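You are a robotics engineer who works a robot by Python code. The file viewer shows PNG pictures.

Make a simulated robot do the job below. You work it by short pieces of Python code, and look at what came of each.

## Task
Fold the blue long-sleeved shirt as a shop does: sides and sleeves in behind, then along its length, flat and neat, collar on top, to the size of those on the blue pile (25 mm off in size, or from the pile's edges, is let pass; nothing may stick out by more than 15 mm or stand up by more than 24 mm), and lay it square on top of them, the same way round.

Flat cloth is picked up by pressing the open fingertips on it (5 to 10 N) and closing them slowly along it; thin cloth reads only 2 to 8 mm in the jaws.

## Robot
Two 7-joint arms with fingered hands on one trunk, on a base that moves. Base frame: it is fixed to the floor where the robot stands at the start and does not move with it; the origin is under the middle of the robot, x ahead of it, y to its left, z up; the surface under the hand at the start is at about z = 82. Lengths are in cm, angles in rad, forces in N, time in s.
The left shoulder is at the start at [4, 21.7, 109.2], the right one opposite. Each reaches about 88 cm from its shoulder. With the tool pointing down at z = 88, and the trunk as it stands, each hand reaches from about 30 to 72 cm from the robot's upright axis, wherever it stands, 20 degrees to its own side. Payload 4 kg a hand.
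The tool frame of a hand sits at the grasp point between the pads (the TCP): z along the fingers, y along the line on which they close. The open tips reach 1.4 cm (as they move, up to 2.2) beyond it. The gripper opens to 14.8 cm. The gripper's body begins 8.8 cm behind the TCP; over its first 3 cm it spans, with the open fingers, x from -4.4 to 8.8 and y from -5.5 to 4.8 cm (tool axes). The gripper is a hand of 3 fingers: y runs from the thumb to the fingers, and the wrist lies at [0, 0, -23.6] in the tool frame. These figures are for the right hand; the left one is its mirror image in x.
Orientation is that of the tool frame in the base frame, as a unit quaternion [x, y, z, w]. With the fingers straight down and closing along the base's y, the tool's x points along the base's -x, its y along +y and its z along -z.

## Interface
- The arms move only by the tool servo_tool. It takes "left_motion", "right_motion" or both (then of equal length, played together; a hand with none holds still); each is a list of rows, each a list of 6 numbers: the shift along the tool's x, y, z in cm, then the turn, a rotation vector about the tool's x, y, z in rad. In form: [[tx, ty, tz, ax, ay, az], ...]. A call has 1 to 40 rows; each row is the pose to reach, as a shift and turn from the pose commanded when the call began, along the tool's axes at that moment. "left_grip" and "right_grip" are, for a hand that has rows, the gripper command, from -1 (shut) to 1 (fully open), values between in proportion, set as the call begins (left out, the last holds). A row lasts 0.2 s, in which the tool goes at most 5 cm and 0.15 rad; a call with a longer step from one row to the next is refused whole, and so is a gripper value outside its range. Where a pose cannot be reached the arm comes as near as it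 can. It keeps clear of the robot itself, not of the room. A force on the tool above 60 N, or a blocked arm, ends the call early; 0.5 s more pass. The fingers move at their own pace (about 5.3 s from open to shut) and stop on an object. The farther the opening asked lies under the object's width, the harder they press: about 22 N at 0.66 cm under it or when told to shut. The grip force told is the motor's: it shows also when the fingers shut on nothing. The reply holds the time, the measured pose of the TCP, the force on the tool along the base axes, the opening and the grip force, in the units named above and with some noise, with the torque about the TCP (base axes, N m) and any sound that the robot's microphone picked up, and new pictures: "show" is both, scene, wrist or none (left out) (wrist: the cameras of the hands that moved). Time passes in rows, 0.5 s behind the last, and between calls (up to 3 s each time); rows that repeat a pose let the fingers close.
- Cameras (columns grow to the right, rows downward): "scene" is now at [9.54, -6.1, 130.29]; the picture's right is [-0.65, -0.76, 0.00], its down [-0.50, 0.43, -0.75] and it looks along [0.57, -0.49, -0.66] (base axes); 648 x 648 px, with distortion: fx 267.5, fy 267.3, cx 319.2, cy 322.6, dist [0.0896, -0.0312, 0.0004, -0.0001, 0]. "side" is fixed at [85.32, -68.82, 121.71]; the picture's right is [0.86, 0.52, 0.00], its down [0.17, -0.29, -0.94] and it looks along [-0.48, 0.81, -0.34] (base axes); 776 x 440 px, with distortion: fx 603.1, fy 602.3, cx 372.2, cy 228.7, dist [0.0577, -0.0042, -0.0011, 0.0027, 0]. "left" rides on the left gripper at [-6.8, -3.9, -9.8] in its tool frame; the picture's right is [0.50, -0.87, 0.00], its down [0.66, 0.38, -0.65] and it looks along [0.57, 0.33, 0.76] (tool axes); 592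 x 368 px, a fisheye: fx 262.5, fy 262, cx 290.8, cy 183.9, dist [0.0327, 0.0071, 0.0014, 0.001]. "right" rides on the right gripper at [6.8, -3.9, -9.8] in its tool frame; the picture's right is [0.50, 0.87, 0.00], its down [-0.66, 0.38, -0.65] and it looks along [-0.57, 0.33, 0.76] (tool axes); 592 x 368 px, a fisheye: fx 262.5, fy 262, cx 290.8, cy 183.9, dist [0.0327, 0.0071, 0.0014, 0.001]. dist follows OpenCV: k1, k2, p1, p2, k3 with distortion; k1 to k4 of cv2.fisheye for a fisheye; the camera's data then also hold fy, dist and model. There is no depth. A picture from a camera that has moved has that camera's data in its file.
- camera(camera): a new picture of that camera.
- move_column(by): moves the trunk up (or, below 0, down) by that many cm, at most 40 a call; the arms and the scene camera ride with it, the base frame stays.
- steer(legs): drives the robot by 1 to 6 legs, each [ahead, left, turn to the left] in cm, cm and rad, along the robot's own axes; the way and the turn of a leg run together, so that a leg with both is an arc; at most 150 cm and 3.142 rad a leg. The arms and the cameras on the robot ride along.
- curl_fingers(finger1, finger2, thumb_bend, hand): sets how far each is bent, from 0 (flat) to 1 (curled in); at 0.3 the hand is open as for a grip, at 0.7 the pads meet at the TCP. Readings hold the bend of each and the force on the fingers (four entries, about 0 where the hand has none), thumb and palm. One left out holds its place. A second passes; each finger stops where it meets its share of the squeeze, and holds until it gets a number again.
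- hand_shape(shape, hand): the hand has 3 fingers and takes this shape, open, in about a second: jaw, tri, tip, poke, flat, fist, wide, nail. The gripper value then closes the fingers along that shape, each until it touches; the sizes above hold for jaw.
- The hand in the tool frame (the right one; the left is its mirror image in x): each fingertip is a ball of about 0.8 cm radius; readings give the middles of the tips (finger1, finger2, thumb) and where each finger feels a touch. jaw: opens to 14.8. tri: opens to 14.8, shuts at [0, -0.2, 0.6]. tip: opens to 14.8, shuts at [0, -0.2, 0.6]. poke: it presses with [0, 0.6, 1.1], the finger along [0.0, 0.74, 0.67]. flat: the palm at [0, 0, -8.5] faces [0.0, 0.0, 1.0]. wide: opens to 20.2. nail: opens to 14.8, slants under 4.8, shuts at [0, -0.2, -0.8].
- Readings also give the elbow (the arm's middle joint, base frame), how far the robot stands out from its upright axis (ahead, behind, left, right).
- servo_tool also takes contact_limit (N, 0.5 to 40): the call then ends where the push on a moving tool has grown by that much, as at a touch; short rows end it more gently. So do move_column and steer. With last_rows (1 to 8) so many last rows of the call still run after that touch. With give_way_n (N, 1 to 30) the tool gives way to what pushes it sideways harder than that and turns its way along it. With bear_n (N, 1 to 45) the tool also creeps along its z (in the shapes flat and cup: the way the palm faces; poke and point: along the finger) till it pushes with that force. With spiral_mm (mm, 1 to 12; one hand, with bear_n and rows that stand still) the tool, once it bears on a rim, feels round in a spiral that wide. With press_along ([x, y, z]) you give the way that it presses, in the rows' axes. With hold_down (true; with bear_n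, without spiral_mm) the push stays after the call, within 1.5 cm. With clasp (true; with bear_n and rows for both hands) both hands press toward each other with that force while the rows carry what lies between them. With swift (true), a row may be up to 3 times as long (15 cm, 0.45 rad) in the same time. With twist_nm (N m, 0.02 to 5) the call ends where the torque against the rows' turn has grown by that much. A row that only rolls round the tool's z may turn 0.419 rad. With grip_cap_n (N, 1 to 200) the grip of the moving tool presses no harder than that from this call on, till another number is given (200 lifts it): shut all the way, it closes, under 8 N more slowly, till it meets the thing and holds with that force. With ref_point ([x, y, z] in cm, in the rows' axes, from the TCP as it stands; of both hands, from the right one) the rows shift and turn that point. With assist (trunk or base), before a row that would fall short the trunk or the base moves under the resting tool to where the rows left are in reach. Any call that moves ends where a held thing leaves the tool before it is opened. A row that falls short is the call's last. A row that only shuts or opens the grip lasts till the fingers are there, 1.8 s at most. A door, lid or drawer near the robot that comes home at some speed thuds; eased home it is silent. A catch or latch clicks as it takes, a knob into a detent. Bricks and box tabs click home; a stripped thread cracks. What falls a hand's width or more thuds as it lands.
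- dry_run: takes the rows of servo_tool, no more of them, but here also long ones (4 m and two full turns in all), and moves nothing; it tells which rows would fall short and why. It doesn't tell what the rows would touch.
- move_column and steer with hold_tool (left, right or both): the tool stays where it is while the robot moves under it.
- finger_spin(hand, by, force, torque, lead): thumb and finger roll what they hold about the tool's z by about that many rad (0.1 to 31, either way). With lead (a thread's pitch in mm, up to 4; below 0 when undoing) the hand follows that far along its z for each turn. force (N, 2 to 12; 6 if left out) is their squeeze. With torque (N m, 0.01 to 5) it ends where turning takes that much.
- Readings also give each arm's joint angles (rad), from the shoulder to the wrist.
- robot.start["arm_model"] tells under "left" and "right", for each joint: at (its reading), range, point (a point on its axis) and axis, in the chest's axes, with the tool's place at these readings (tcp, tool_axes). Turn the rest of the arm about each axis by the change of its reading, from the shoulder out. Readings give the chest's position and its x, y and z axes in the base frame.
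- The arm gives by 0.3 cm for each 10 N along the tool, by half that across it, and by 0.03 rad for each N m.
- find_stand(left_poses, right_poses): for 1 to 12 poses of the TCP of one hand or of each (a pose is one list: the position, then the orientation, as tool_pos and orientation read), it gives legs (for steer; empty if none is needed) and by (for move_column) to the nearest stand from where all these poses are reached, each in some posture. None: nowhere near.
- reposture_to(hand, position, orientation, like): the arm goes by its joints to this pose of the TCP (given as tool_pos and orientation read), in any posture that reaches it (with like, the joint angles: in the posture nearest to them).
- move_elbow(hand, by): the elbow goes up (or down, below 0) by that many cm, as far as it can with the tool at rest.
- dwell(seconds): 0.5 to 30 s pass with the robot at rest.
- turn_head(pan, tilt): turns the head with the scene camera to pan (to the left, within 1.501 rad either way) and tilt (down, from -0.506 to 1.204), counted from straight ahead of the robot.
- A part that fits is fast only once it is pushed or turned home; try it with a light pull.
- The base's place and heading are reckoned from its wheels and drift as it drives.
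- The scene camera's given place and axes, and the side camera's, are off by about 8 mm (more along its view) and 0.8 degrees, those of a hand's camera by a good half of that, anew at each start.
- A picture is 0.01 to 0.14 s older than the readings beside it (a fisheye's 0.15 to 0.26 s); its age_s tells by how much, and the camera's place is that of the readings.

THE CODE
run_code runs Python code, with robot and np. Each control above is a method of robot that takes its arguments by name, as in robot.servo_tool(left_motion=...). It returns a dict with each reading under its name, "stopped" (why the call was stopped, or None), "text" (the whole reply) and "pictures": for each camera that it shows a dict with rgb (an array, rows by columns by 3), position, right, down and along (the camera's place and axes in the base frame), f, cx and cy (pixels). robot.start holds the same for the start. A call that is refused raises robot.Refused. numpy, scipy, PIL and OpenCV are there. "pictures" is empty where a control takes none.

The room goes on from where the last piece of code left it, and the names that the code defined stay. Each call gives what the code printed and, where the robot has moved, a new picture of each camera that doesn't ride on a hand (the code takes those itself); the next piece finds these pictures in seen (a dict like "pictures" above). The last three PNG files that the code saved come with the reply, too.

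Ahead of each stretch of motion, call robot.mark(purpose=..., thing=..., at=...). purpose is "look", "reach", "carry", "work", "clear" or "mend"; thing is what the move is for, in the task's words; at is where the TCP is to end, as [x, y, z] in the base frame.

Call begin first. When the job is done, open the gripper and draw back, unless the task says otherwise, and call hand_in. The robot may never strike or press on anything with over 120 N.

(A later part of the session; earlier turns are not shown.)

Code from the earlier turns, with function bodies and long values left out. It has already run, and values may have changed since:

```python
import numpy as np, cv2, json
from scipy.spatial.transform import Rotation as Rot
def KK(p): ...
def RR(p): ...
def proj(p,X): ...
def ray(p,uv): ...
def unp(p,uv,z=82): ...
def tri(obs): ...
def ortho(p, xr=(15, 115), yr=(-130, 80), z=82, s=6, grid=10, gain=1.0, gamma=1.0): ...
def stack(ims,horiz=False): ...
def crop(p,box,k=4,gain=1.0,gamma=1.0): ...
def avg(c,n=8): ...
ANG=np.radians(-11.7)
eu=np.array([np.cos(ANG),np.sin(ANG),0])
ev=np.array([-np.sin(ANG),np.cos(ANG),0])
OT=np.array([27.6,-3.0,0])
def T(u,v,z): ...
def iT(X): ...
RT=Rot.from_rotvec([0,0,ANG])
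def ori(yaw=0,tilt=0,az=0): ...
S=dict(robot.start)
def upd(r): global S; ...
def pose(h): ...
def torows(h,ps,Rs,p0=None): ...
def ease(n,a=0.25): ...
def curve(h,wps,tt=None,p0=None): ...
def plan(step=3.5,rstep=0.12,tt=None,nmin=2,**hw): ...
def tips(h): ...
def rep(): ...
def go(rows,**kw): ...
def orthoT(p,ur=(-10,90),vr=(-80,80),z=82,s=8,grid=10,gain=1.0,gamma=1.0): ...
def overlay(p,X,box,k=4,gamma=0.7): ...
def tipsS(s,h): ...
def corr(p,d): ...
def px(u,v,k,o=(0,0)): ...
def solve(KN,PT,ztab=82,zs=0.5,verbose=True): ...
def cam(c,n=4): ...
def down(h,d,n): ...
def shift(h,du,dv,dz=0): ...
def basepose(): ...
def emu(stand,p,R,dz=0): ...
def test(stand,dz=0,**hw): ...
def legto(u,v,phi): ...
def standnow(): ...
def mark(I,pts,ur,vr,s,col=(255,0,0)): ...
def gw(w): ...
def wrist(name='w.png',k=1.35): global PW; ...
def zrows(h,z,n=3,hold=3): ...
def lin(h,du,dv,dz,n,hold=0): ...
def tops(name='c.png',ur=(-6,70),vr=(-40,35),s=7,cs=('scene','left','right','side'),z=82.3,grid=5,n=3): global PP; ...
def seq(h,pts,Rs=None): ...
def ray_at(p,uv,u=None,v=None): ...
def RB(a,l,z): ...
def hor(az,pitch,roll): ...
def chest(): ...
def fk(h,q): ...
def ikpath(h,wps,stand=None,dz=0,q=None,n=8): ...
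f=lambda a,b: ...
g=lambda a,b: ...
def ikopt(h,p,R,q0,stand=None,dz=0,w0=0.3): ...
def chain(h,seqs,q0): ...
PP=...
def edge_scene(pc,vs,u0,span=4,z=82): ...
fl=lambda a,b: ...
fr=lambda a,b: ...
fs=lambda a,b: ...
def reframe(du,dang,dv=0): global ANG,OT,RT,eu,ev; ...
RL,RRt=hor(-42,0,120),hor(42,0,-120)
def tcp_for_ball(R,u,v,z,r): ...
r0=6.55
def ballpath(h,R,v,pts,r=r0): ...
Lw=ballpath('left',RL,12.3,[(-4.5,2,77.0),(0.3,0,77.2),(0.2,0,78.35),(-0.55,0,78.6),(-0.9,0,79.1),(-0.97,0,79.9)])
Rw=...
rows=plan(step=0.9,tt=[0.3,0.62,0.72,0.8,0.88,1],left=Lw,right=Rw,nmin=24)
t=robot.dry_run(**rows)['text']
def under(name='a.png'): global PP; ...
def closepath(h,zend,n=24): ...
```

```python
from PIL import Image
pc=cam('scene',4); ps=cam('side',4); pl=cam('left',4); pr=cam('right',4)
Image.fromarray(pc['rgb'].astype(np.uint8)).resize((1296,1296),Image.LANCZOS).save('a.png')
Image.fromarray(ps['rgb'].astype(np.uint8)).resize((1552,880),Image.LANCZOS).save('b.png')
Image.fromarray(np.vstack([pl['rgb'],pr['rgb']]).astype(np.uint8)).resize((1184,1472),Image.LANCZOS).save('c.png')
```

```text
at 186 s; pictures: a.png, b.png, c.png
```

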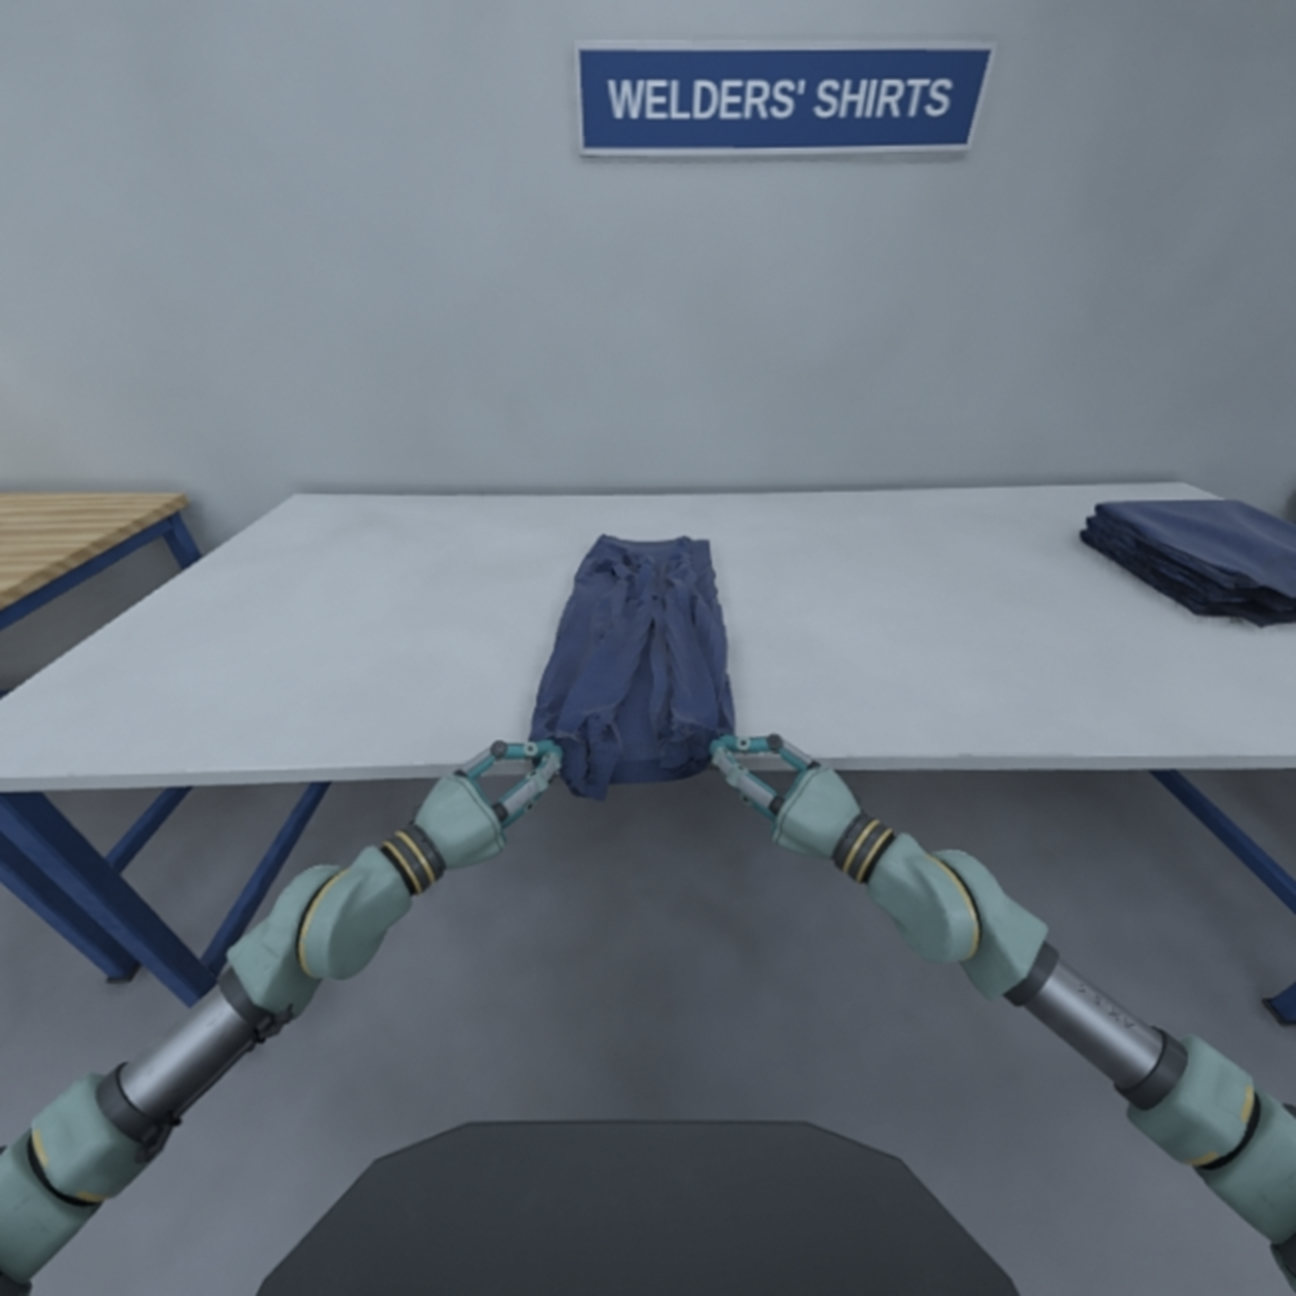

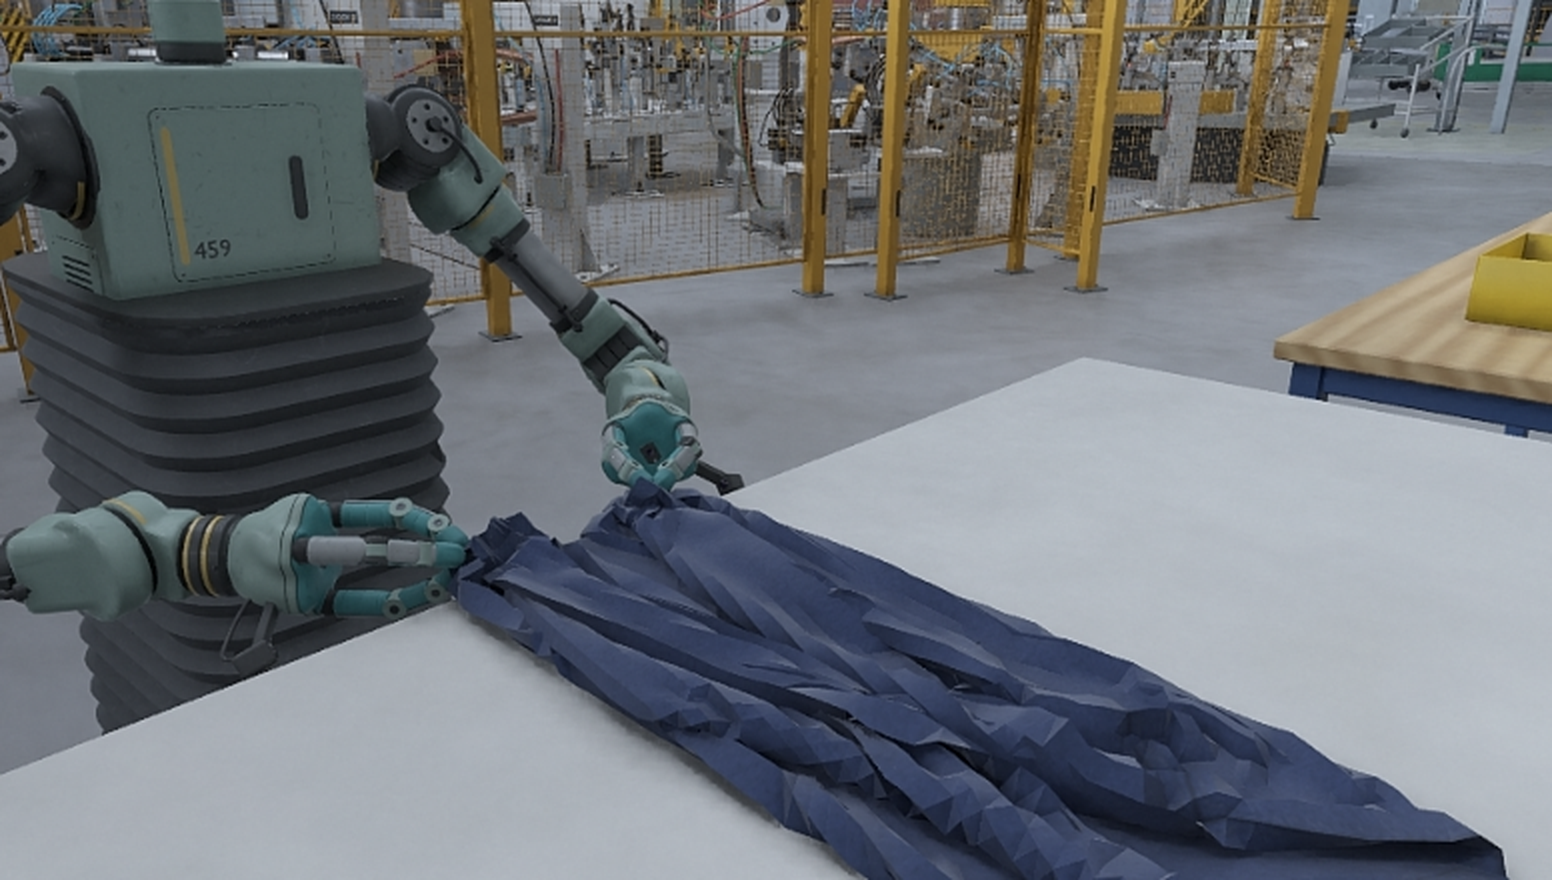

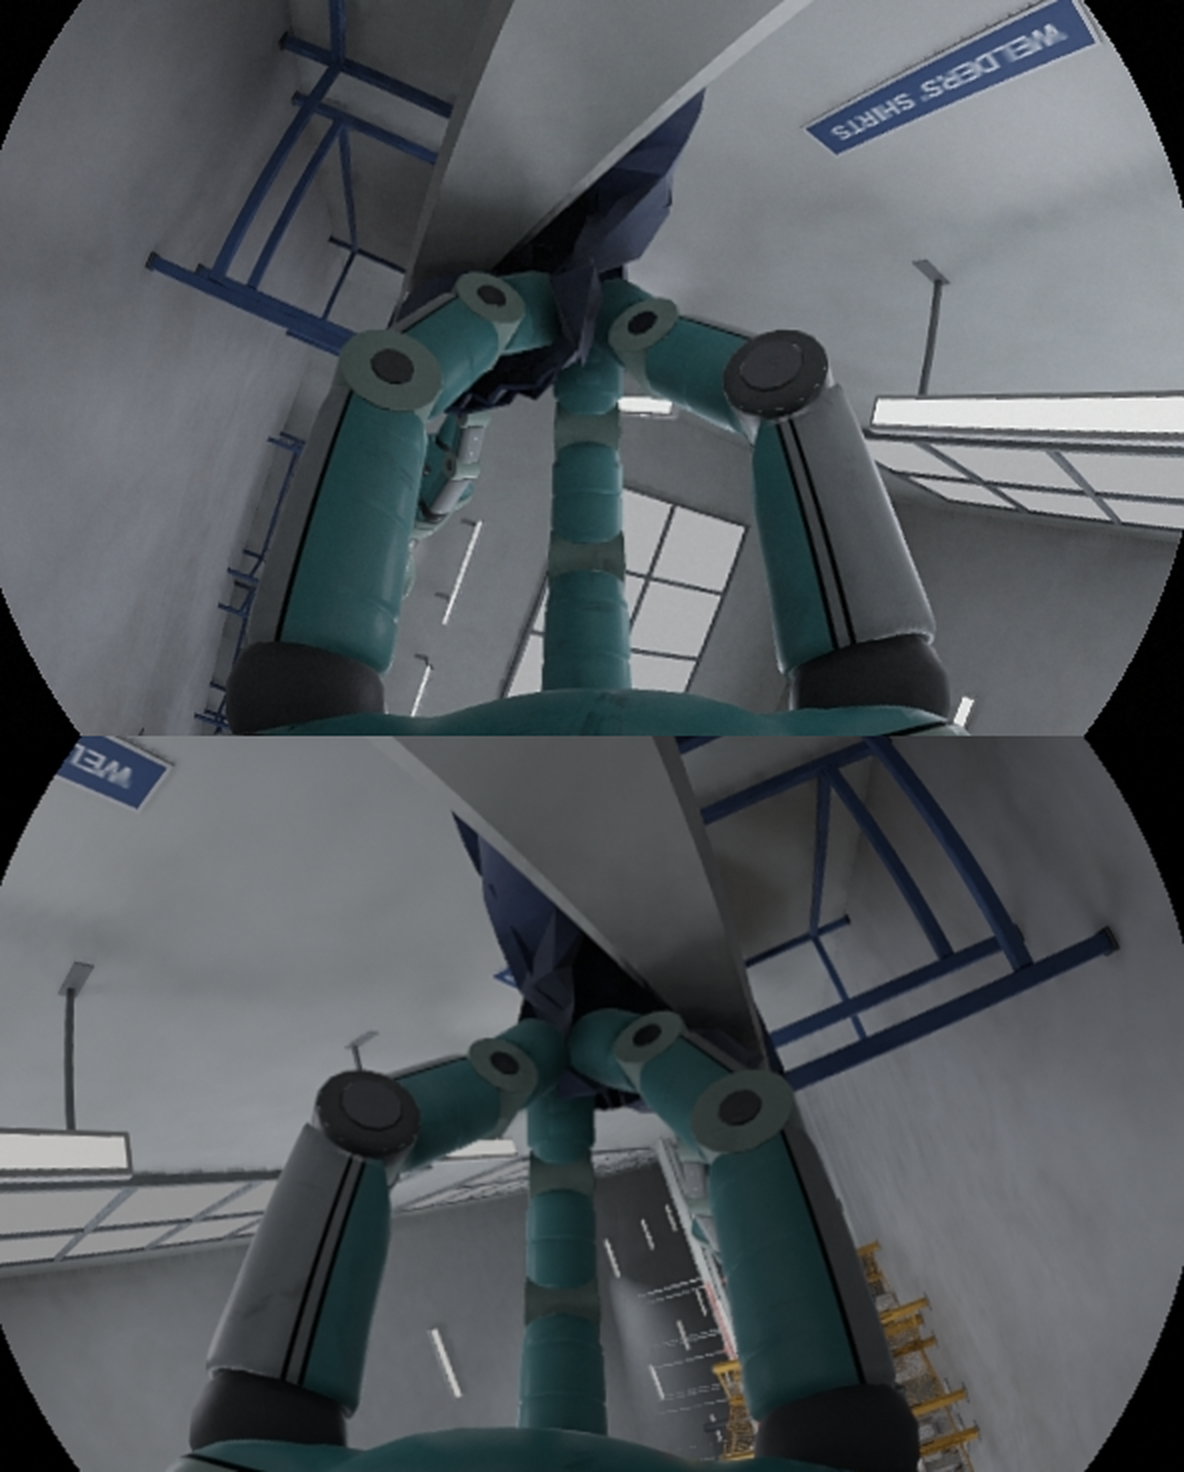

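```python
pc=cam('scene',12); ps=cam('side',12); pl=cam('left',8); pr=cam('right',8)
def sv(im,name):
    (im if isinstance(im,Image.Image) else Image.fromarray(np.asarray(im).astype(np.uint8))).save(name)
sv(crop(pc,(240,320,400,420),9,1.0,0.6),'a.png')
sv(crop(ps,(180,200,400,340),7,1.0,0.6),'b.png')
a=crop(pl,(190,40,400,240),4,1.0,0.5); b=crop(pr,(190,40,400,240),4,1.0,0.5)
sv(np.hstack([np.asarray(a),np.asarray(b)]),'c.png')
```

```text
at 186 s; pictures: a.png, b.png, c.png
```

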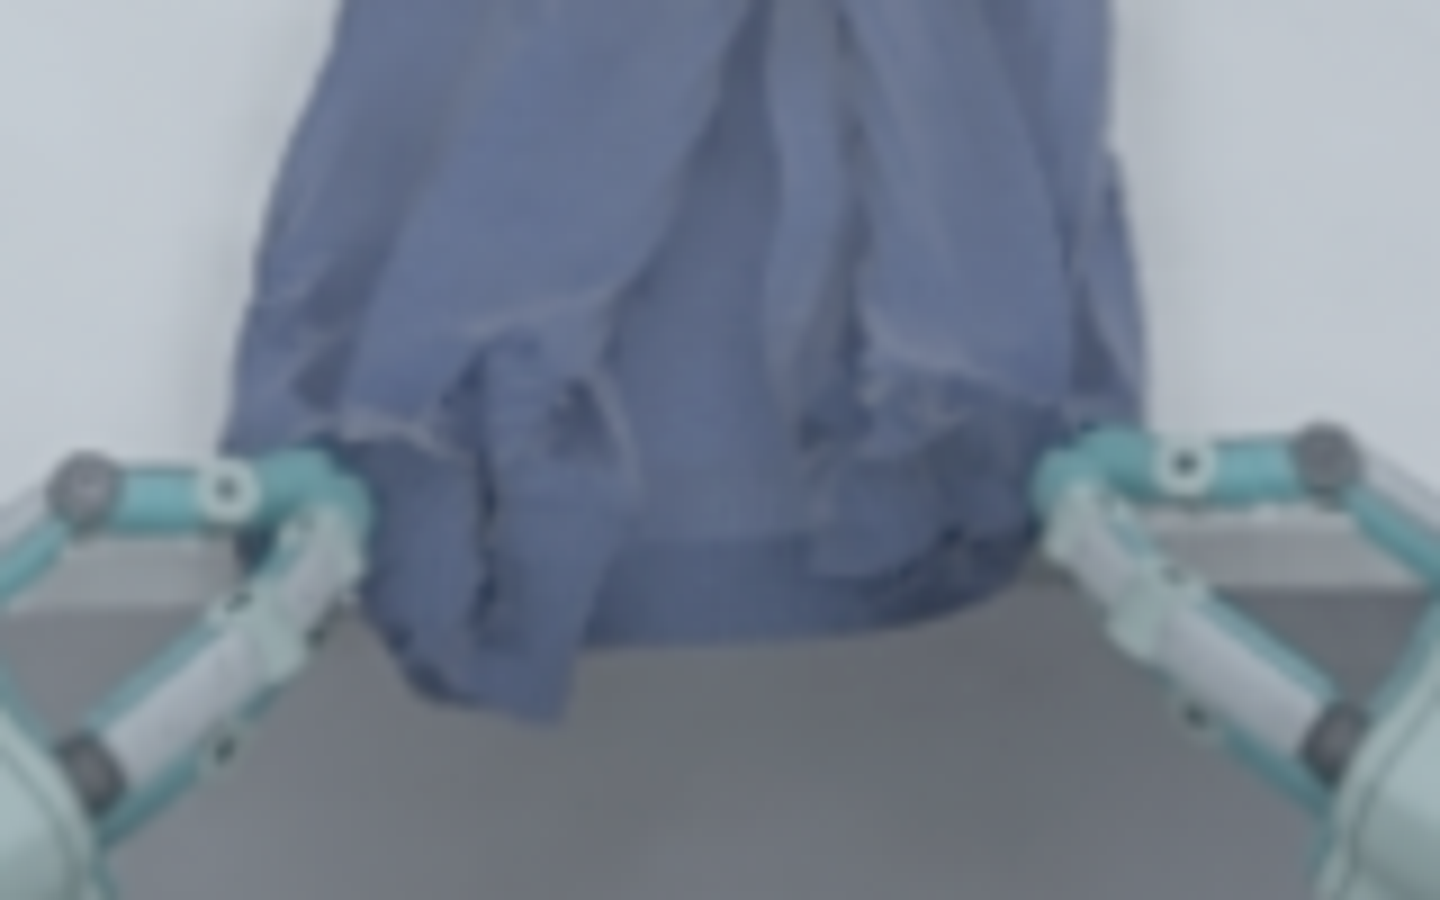

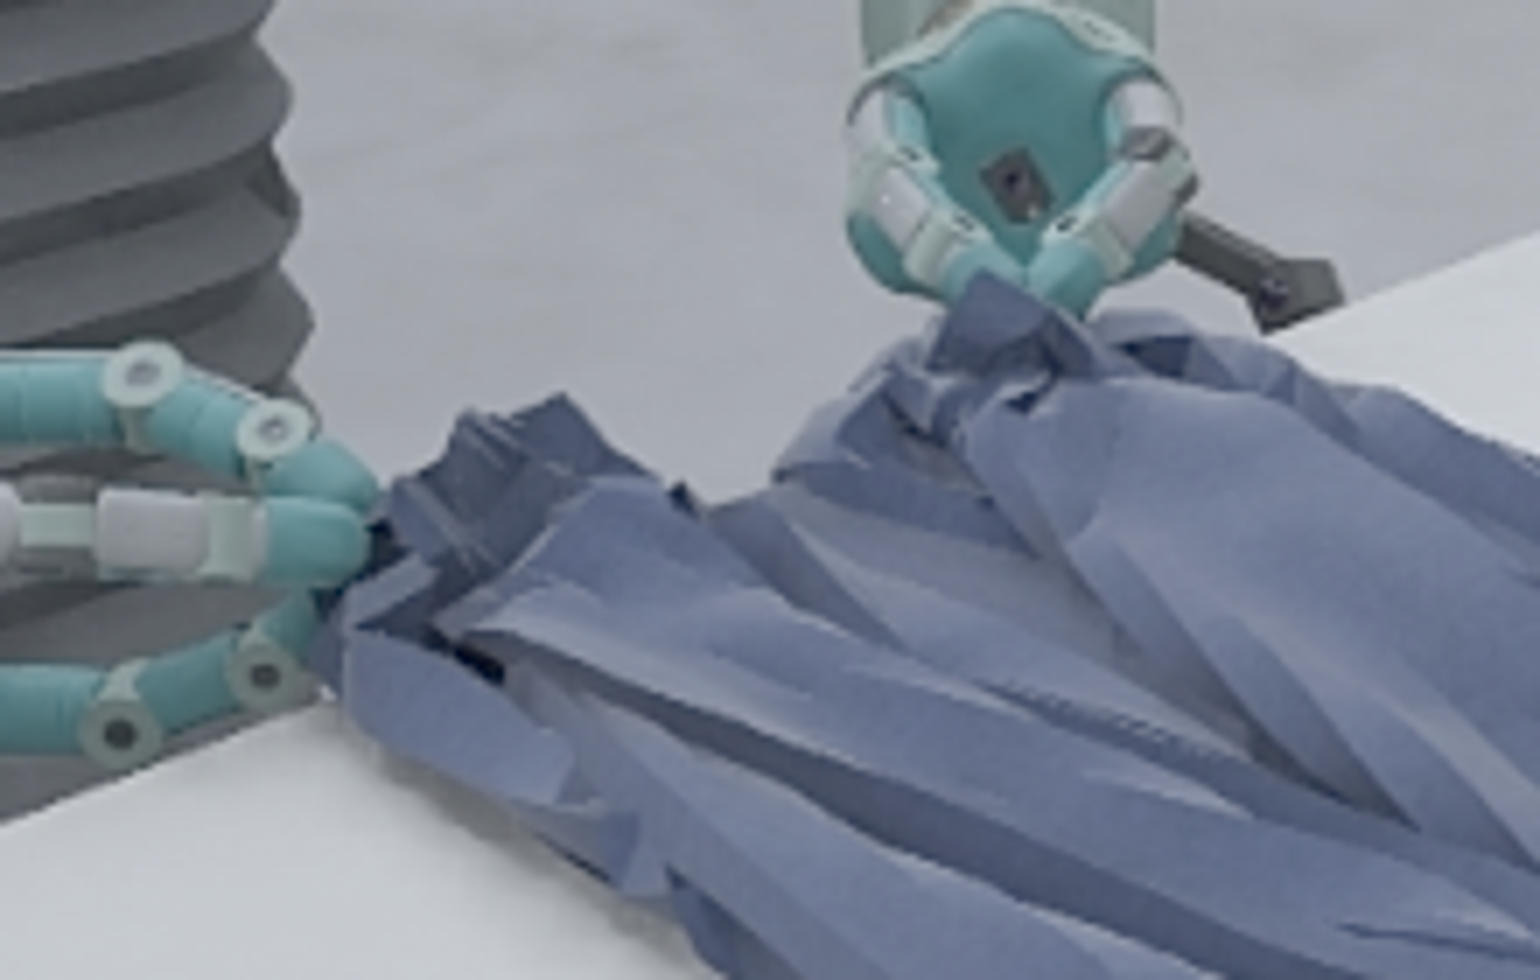

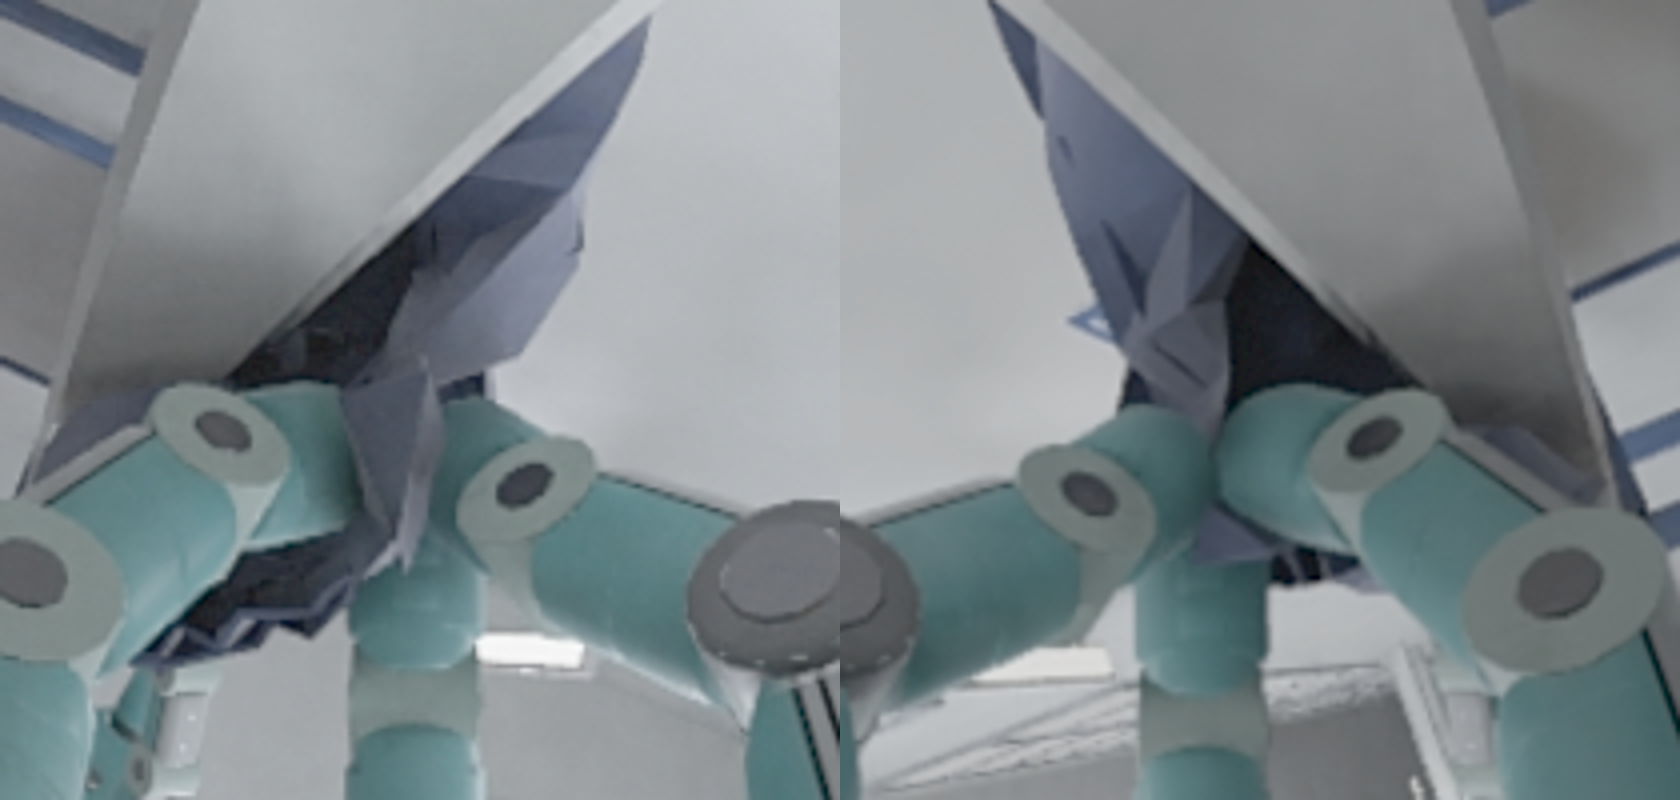

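```python
a=orthoT(pc,(-10,20),(-18,24),84.5,30,2,1.0,0.55)
sv(a,'a.png')
a=orthoT(pc,(-10,72),(-22,26),83.5,16,5,1.0,0.55)
sv(a,'b.png')
print(S.keys() if isinstance(S,dict) else S)
```

```text
dict_keys(['stopped', 'text', 'time', 'left_tool_pos', 'left_orientation', 'left_ft_force', 'left_moment', 'left_width', 'left_grip_force', 'left_shape', 'left_bend', 'left_finger forces', 'left_fingertips', 'left_joint angles', 'left_elbow', 'right_tool_pos', 'right_orientation', 'right_ft_force', 'right_moment', 'right_width', 'right_grip_force', 'right_shape', 'right_bend', 'right_finger forces', 'right_fingertips', 'right_joint angles', 'right_elbow', 'trunk travel left (down, up)', 'robot x, y, heading', 'stands out', 'chest position', 'chest axes', 'head pan, tilt', 'pictures', 'arm_model', "left joints allow a turn about the tool's z of", "right joints allow a turn about the tool's z of", 'left_mean force', 'right_mean force', 'cut short', 'right_touch'])
at 186 s; pictures: a.png, b.png
```

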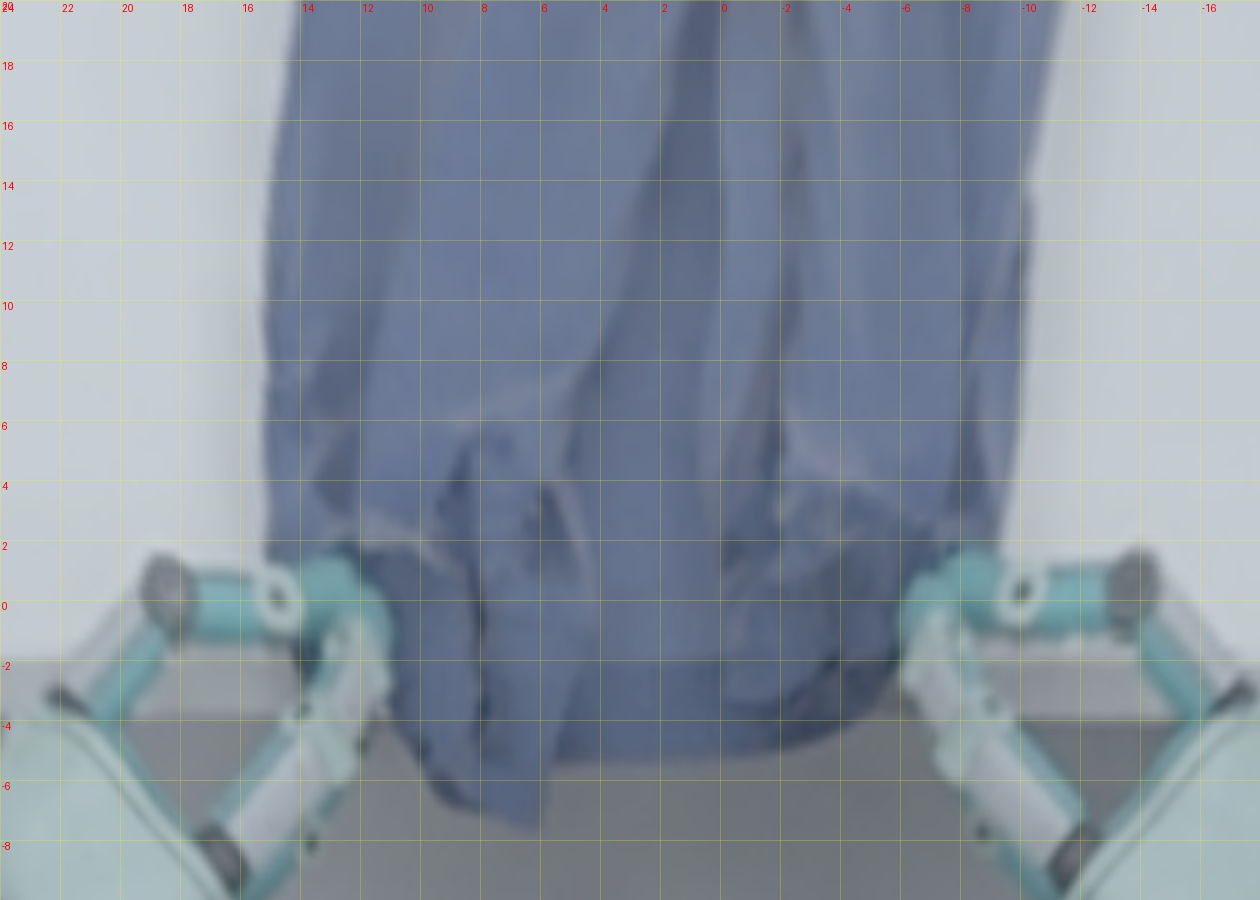

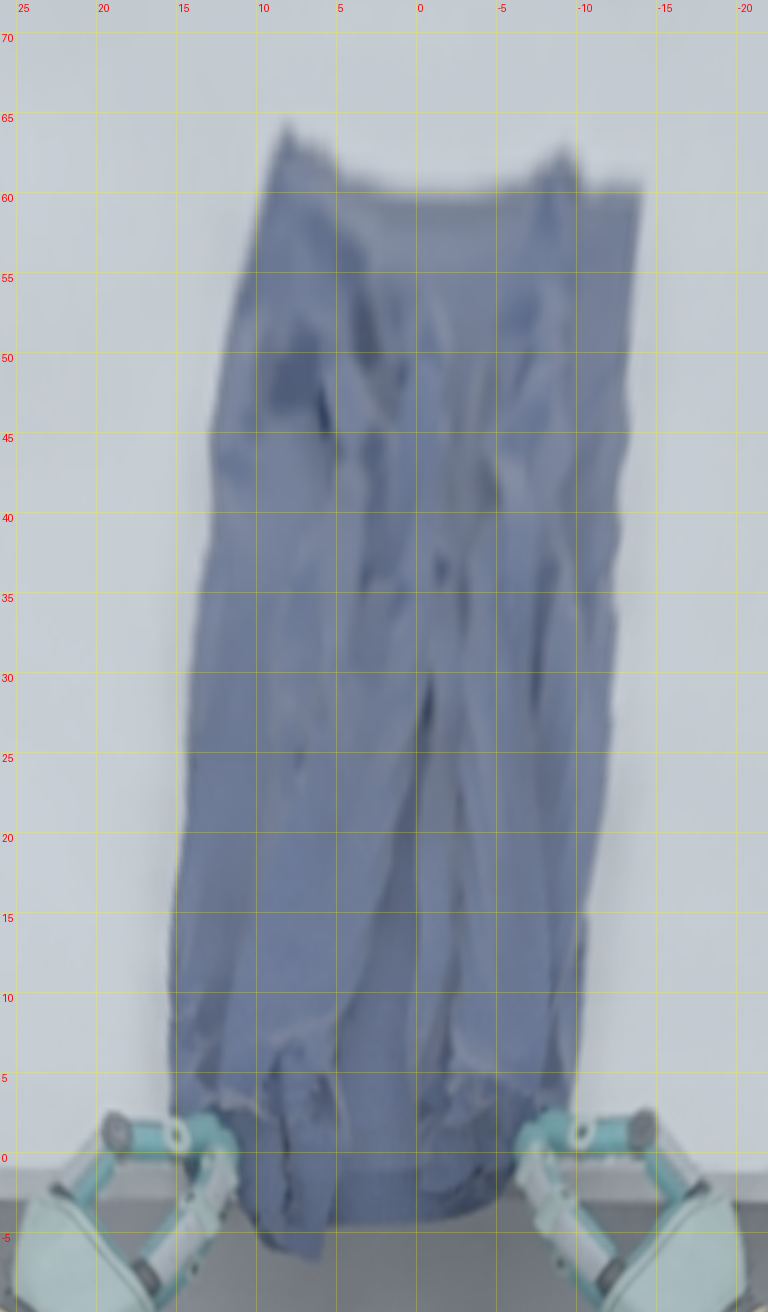

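```python
pL,RL_=pose('left'); pR,RR_=pose('right')
tl=T(-3.1,12.7,84.0); tr=T(-3.9,-8.2,84.0)
robot.mark(purpose='work',thing='hem of the blue shirt (draw it further over the table edge)',at=[float(x) for x in tr])
rows=plan(step=0.6,left=[(tl,RL)],right=[(tr,RRt)])
print({k:len(v) for k,v in rows.items()})
print(robot.dry_run(**rows)['text'][:300])
r=go(rows)
rep()
pc=cam('scene',8); ps=cam('side',8); pl=cam('left',6); pr=cam('right',6)
sv(orthoT(pc,(-12,20),(-18,24),84.5,30,2,1.0,0.55),'a.png')
sv(crop(ps,(160,200,400,340),6,1.0,0.6),'b.png')
a=crop(pl,(150,20,440,260),3,1.0,0.5); b=crop(pr,(150,20,440,260),3,1.0,0.5)
sv(np.hstack([np.asarray(a),np.asarray(b)]),'c.png')
```

```text
{'left_motion': 6, 'right_motion': 6}
every row is in reach
left fingertips at the last pose, as now bent (base frame): [[26.5, 9.5, 83.0], [26.1, 9.4, 84.4], [26.9, 10.0, 84.4]]
right fingertips at the last pose, as now bent (base frame): [[22.3, -9.7, 82.9], [21.8, -9.2, 84.5], [22.5, -10.4, 84.4]]
t 188.0 stopped None base [-30.15, 11.38, -0.202] chest z 109.0
left uvz [-3.02 12.75 84.02] F [1.8, -1.3, -2.0] w 0.0 gf 18.1 ff [0.0, 0.1, 0.0, 0.1, 0.0, 0.0] q [ 0.27  0.64 -0.58  1.96 -2.46  0.25  0.94] elb [-43.  45.  81.]
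   tips [[-2.46, 12.12, 82.96], [-2.72, 12.04, 84.31], [-2.11, 12.69, 84.39]]
right uvz [-3.81 -8.16 83.97] F [-1.5, -1.5, 0.2] w 0.0 gf 17.7 ff [0.0, 0.0, 0.0, 0.1, 0.0, 0.0] q [ 0.34  0.72 -0.69  1.93 -2.34  0.14  0.95] elb [-44. -41.  83.]
   tips [[-3.06, -7.58, 82.99], [-3.74, -7.23, 84.44], [-2.83, -8.26, 84.29]]
at 188 s; pictures: scene, side, a.png, b.png, c.png
```

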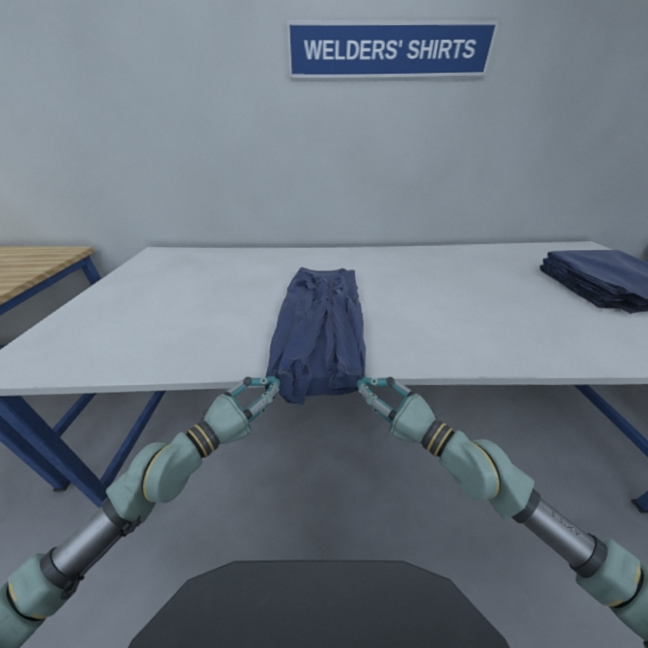

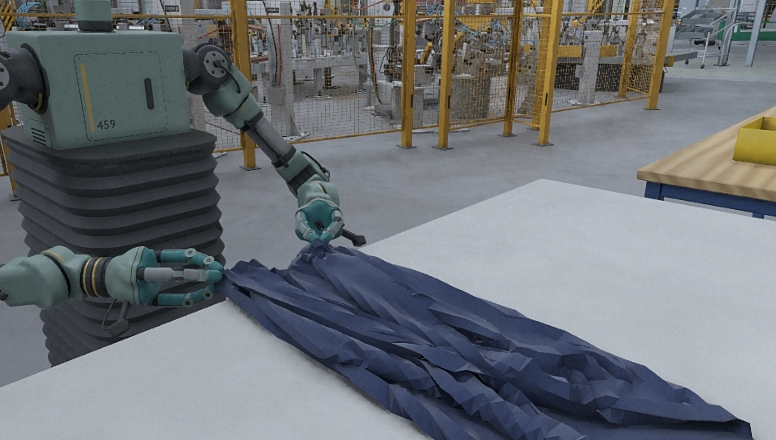

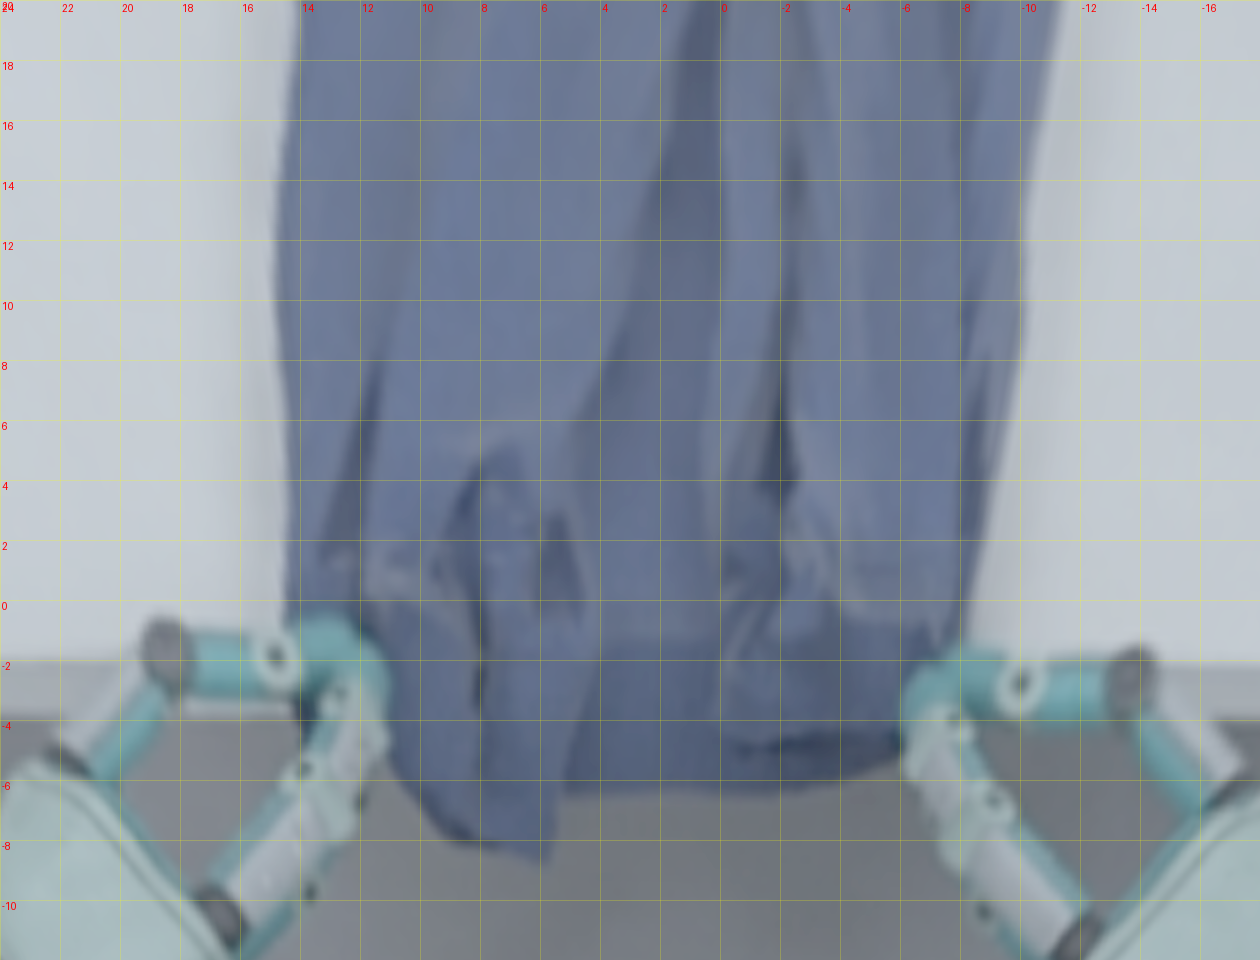

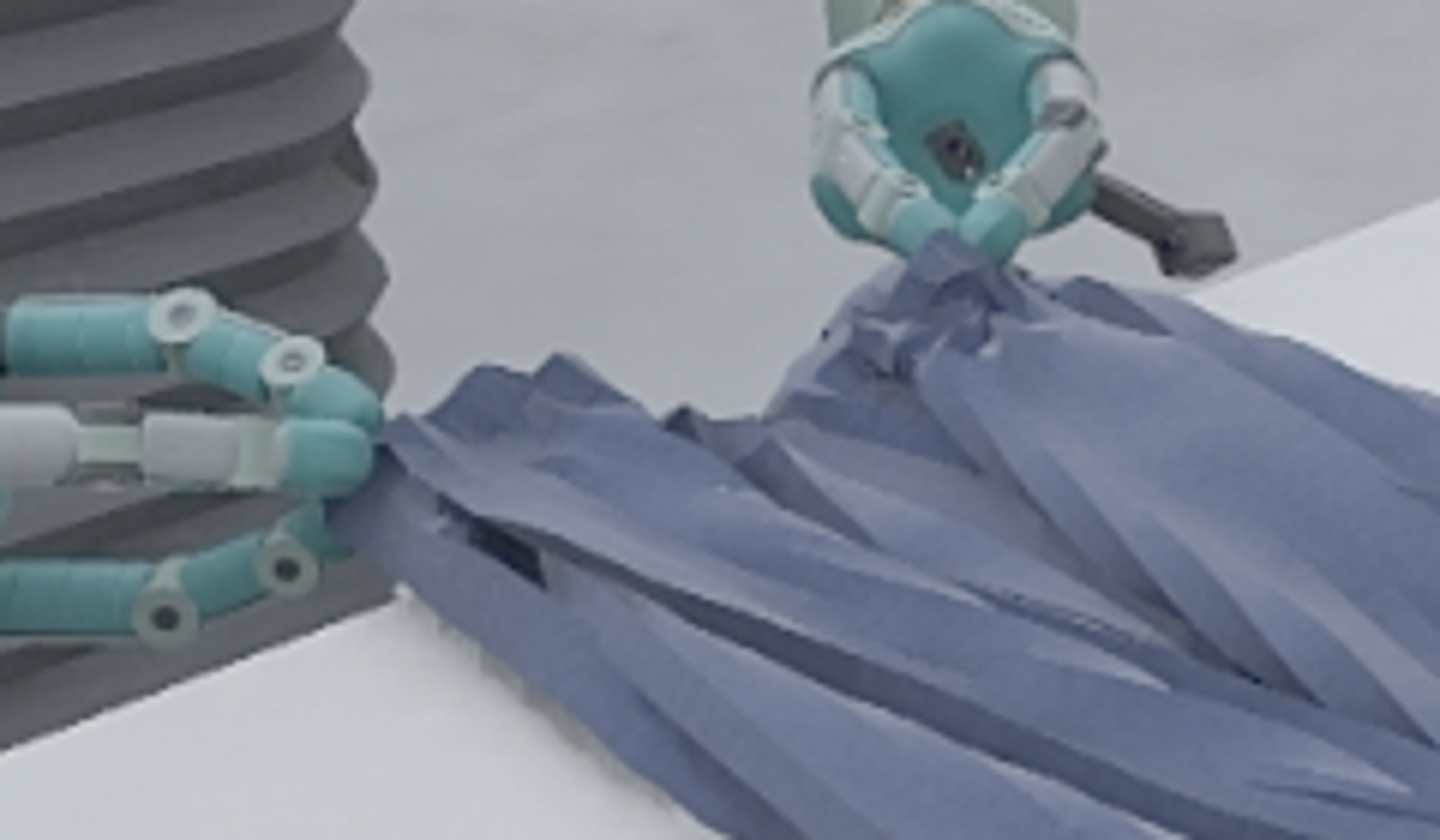

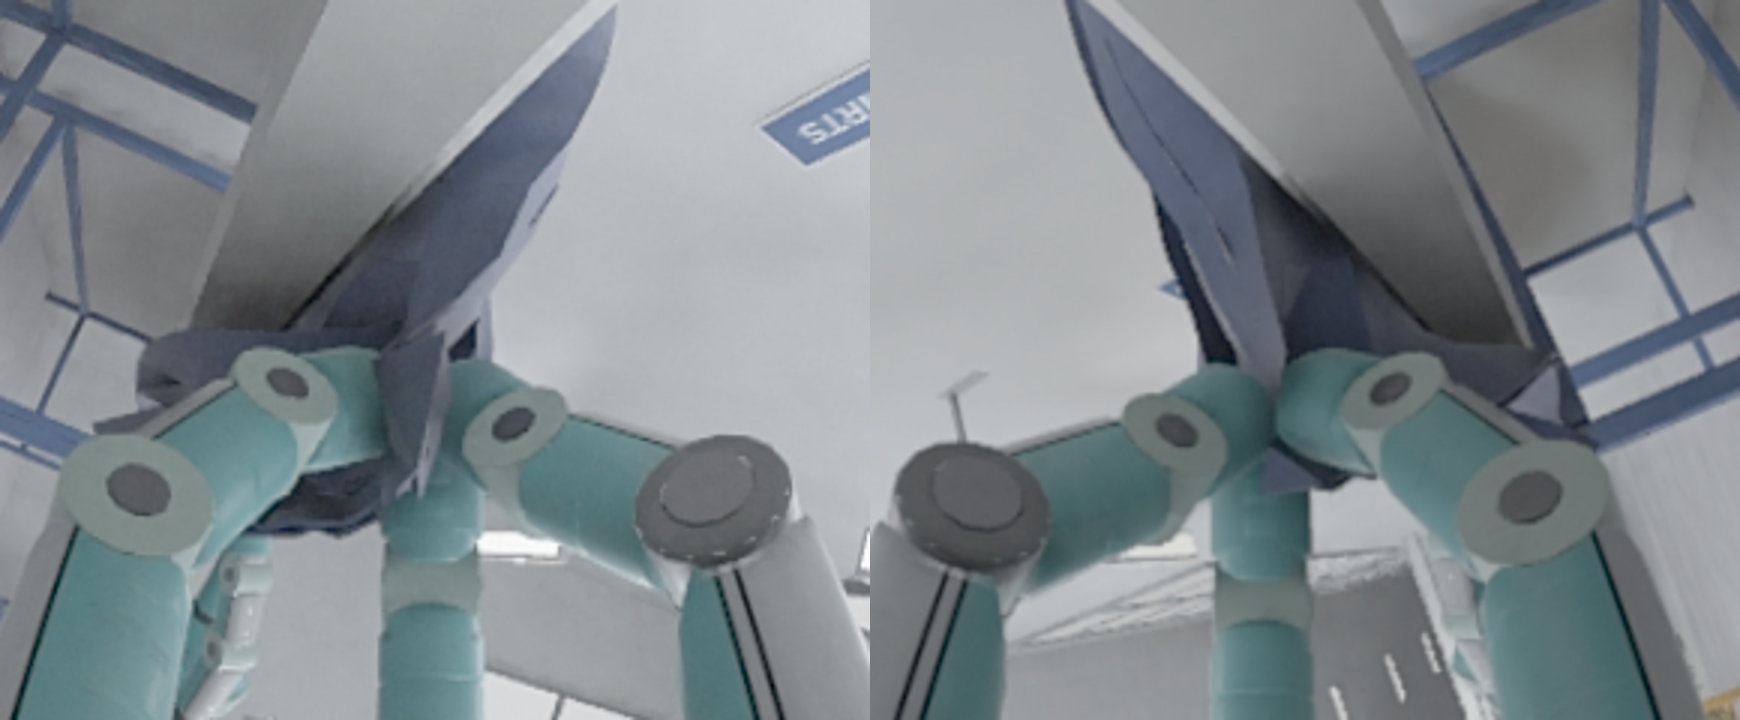

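```python
ang=np.radians(-4.5); ea=np.array([np.cos(ang),np.sin(ang)]); en=np.array([-np.sin(ang),np.cos(ang)])
C0=np.array([-3.4,2.3])
def pair(cu,z,pitch,az=40,w=22.2,dU=0.3,dv=-0.5,phi=-3):
    c=C0+ea*(cu-C0[0])/ea[0]+np.array([0,dv])
    l=T(c[0]+dU/2,c[1]+w/2,z); r_=T(c[0]-dU/2,c[1]-w/2,z)
    return (l,hor(-az+phi,pitch,120)),(r_,hor(az+phi,pitch,-120))
A=[pair(-4,90,8,42,21.6,phi=-1),pair(-5,97,18,41,phi=-2),pair(-9,107,30,40),pair(-14,115,40,40),pair(-11,110,42,40)]
for k in range(1,len(A)+1):
    rows=plan(left=[a[0] for a in A[:k]],right=[a[1] for a in A[:k]])
    d=robot.dry_run(**rows); print(k,len(rows['left_motion']),d['text'].split('\n')[0][:300])
print(d.keys())
B=[pair(9,109,42,40,dU=1.5),pair(17,102,60,34,dU=2.4),pair(23,94,75,28,dU=3),pair(26,87.5,85,25,dU=3.3)]
print(test((-38.6,3.9-1.2,-3),0,left=[b[0] for b in B],right=[b[1] for b in B]))
```

```text
1 2 every row is in reach
2 5 every row is in reach
3 9 every row is in reach
4 12 every row is in reach
5 18 every row is in reach
dict_keys(['stopped', 'text', 'every row is in reach', 'left fingertips at the last pose, as now bent (base frame)', 'right fingertips at the last pose, as now bent (base frame)', 'pictures'])
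every row is in reach
at 188 s; pictures: scene, side
```

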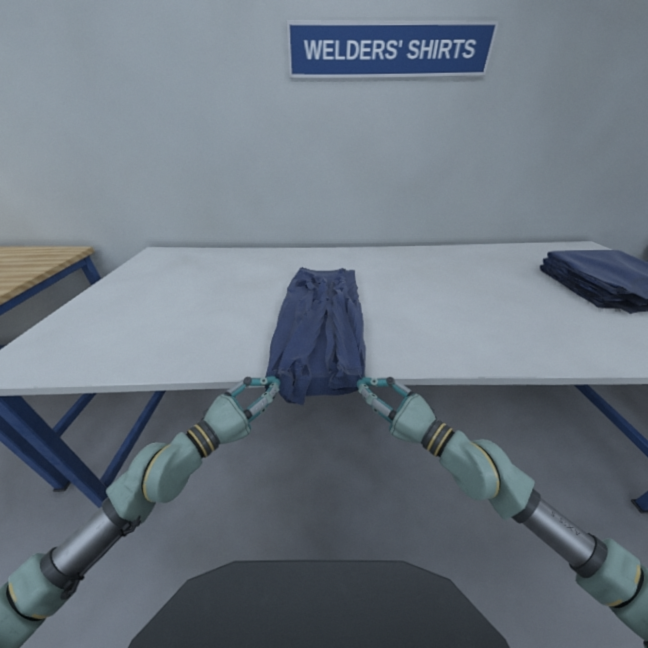

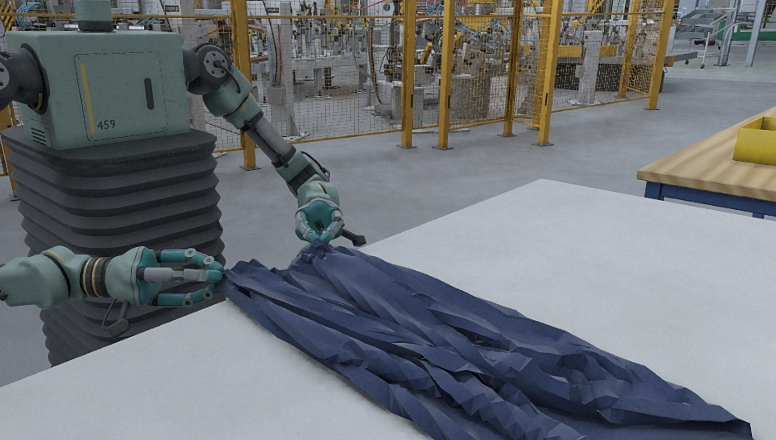

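```python
robot.mark(purpose='work',thing='blue shirt: lift the hem for the lengthwise fold',at=[float(x) for x in A[3][1][0]])
rows=plan(step=1.6,left=[a[0] for a in A[:2]],right=[a[1] for a in A[:2]])
r=go(rows); rep()
pc=cam('scene',8); ps=cam('side',8); pl=cam('left',6); pr=cam('right',6)
sv(crop(pc,(220,240,440,420),6,1.0,0.6),'a.png')
sv(crop(ps,(140,80,776,440),2.5,1.0,0.6),'b.png')
a=crop(pl,(50,0,540,368),2,1.0,0.5); b=crop(pr,(50,0,540,368),2,1.0,0.5)
sv(np.hstack([np.asarray(a),np.asarray(b)]),'c.png')
```

```text
t 190.7 stopped None base [-30.15, 11.38, -0.202] chest z 108.96
left uvz [-4.96 12.94 96.93] F [1.7, -1.6, -2.7] w 0.0 gf 17.8 ff [0.0, 0.0, 0.0, 0.0, 0.0, 0.1] q [ 0.68  0.73 -0.53  2.31 -2.67  1.2   1.1 ] elb [-34.  48.  89.]
   tips [[-4.68, 12.56, 95.66], [-4.63, 12.19, 96.99], [-3.98, 12.82, 97.06]]
right uvz [-5.22 -9.18 97.02] F [-0.8, -0.8, 0.2] w 0.0 gf 17.7 ff [0.0, 0.1, 0.0, 0.0, 0.0, 0.0] q [ 0.68  0.76 -0.53  2.3  -2.66  1.18  1.12] elb [-36. -43.  89.]
   tips [[-4.71, -8.88, 95.79], [-5.01, -8.19, 97.25], [-4.2, -9.14, 97.13]]
Traceback (most recent call last):
  File "code69", line 7, in <module>
    sv(crop(ps,(140,80,776,440),2.5,1.0,0.6),'b.png')
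       ~~~~^^^^^^^^^^^^^^^^^^^^^^^^^^^^^^^^^
  File "code2", line 60, in crop
    return Image.fromarray(im).crop(box).resize(((box[2]-box[0])*k,(box[3]-box[1])*k),Image.BICUBIC)
           ~~~~~~~~~~~~~~~~~~~~~~~~~~~~~~~~~~~~^^^^^^^^^^^^^^^^^^^^^^^^^^^^^^^^^^^^^^^^^^^^^^^^^^^^^
TypeError: 'float' object cannot be interpreted as an integer
at 191 s; pictures: scene, side, a.png
```

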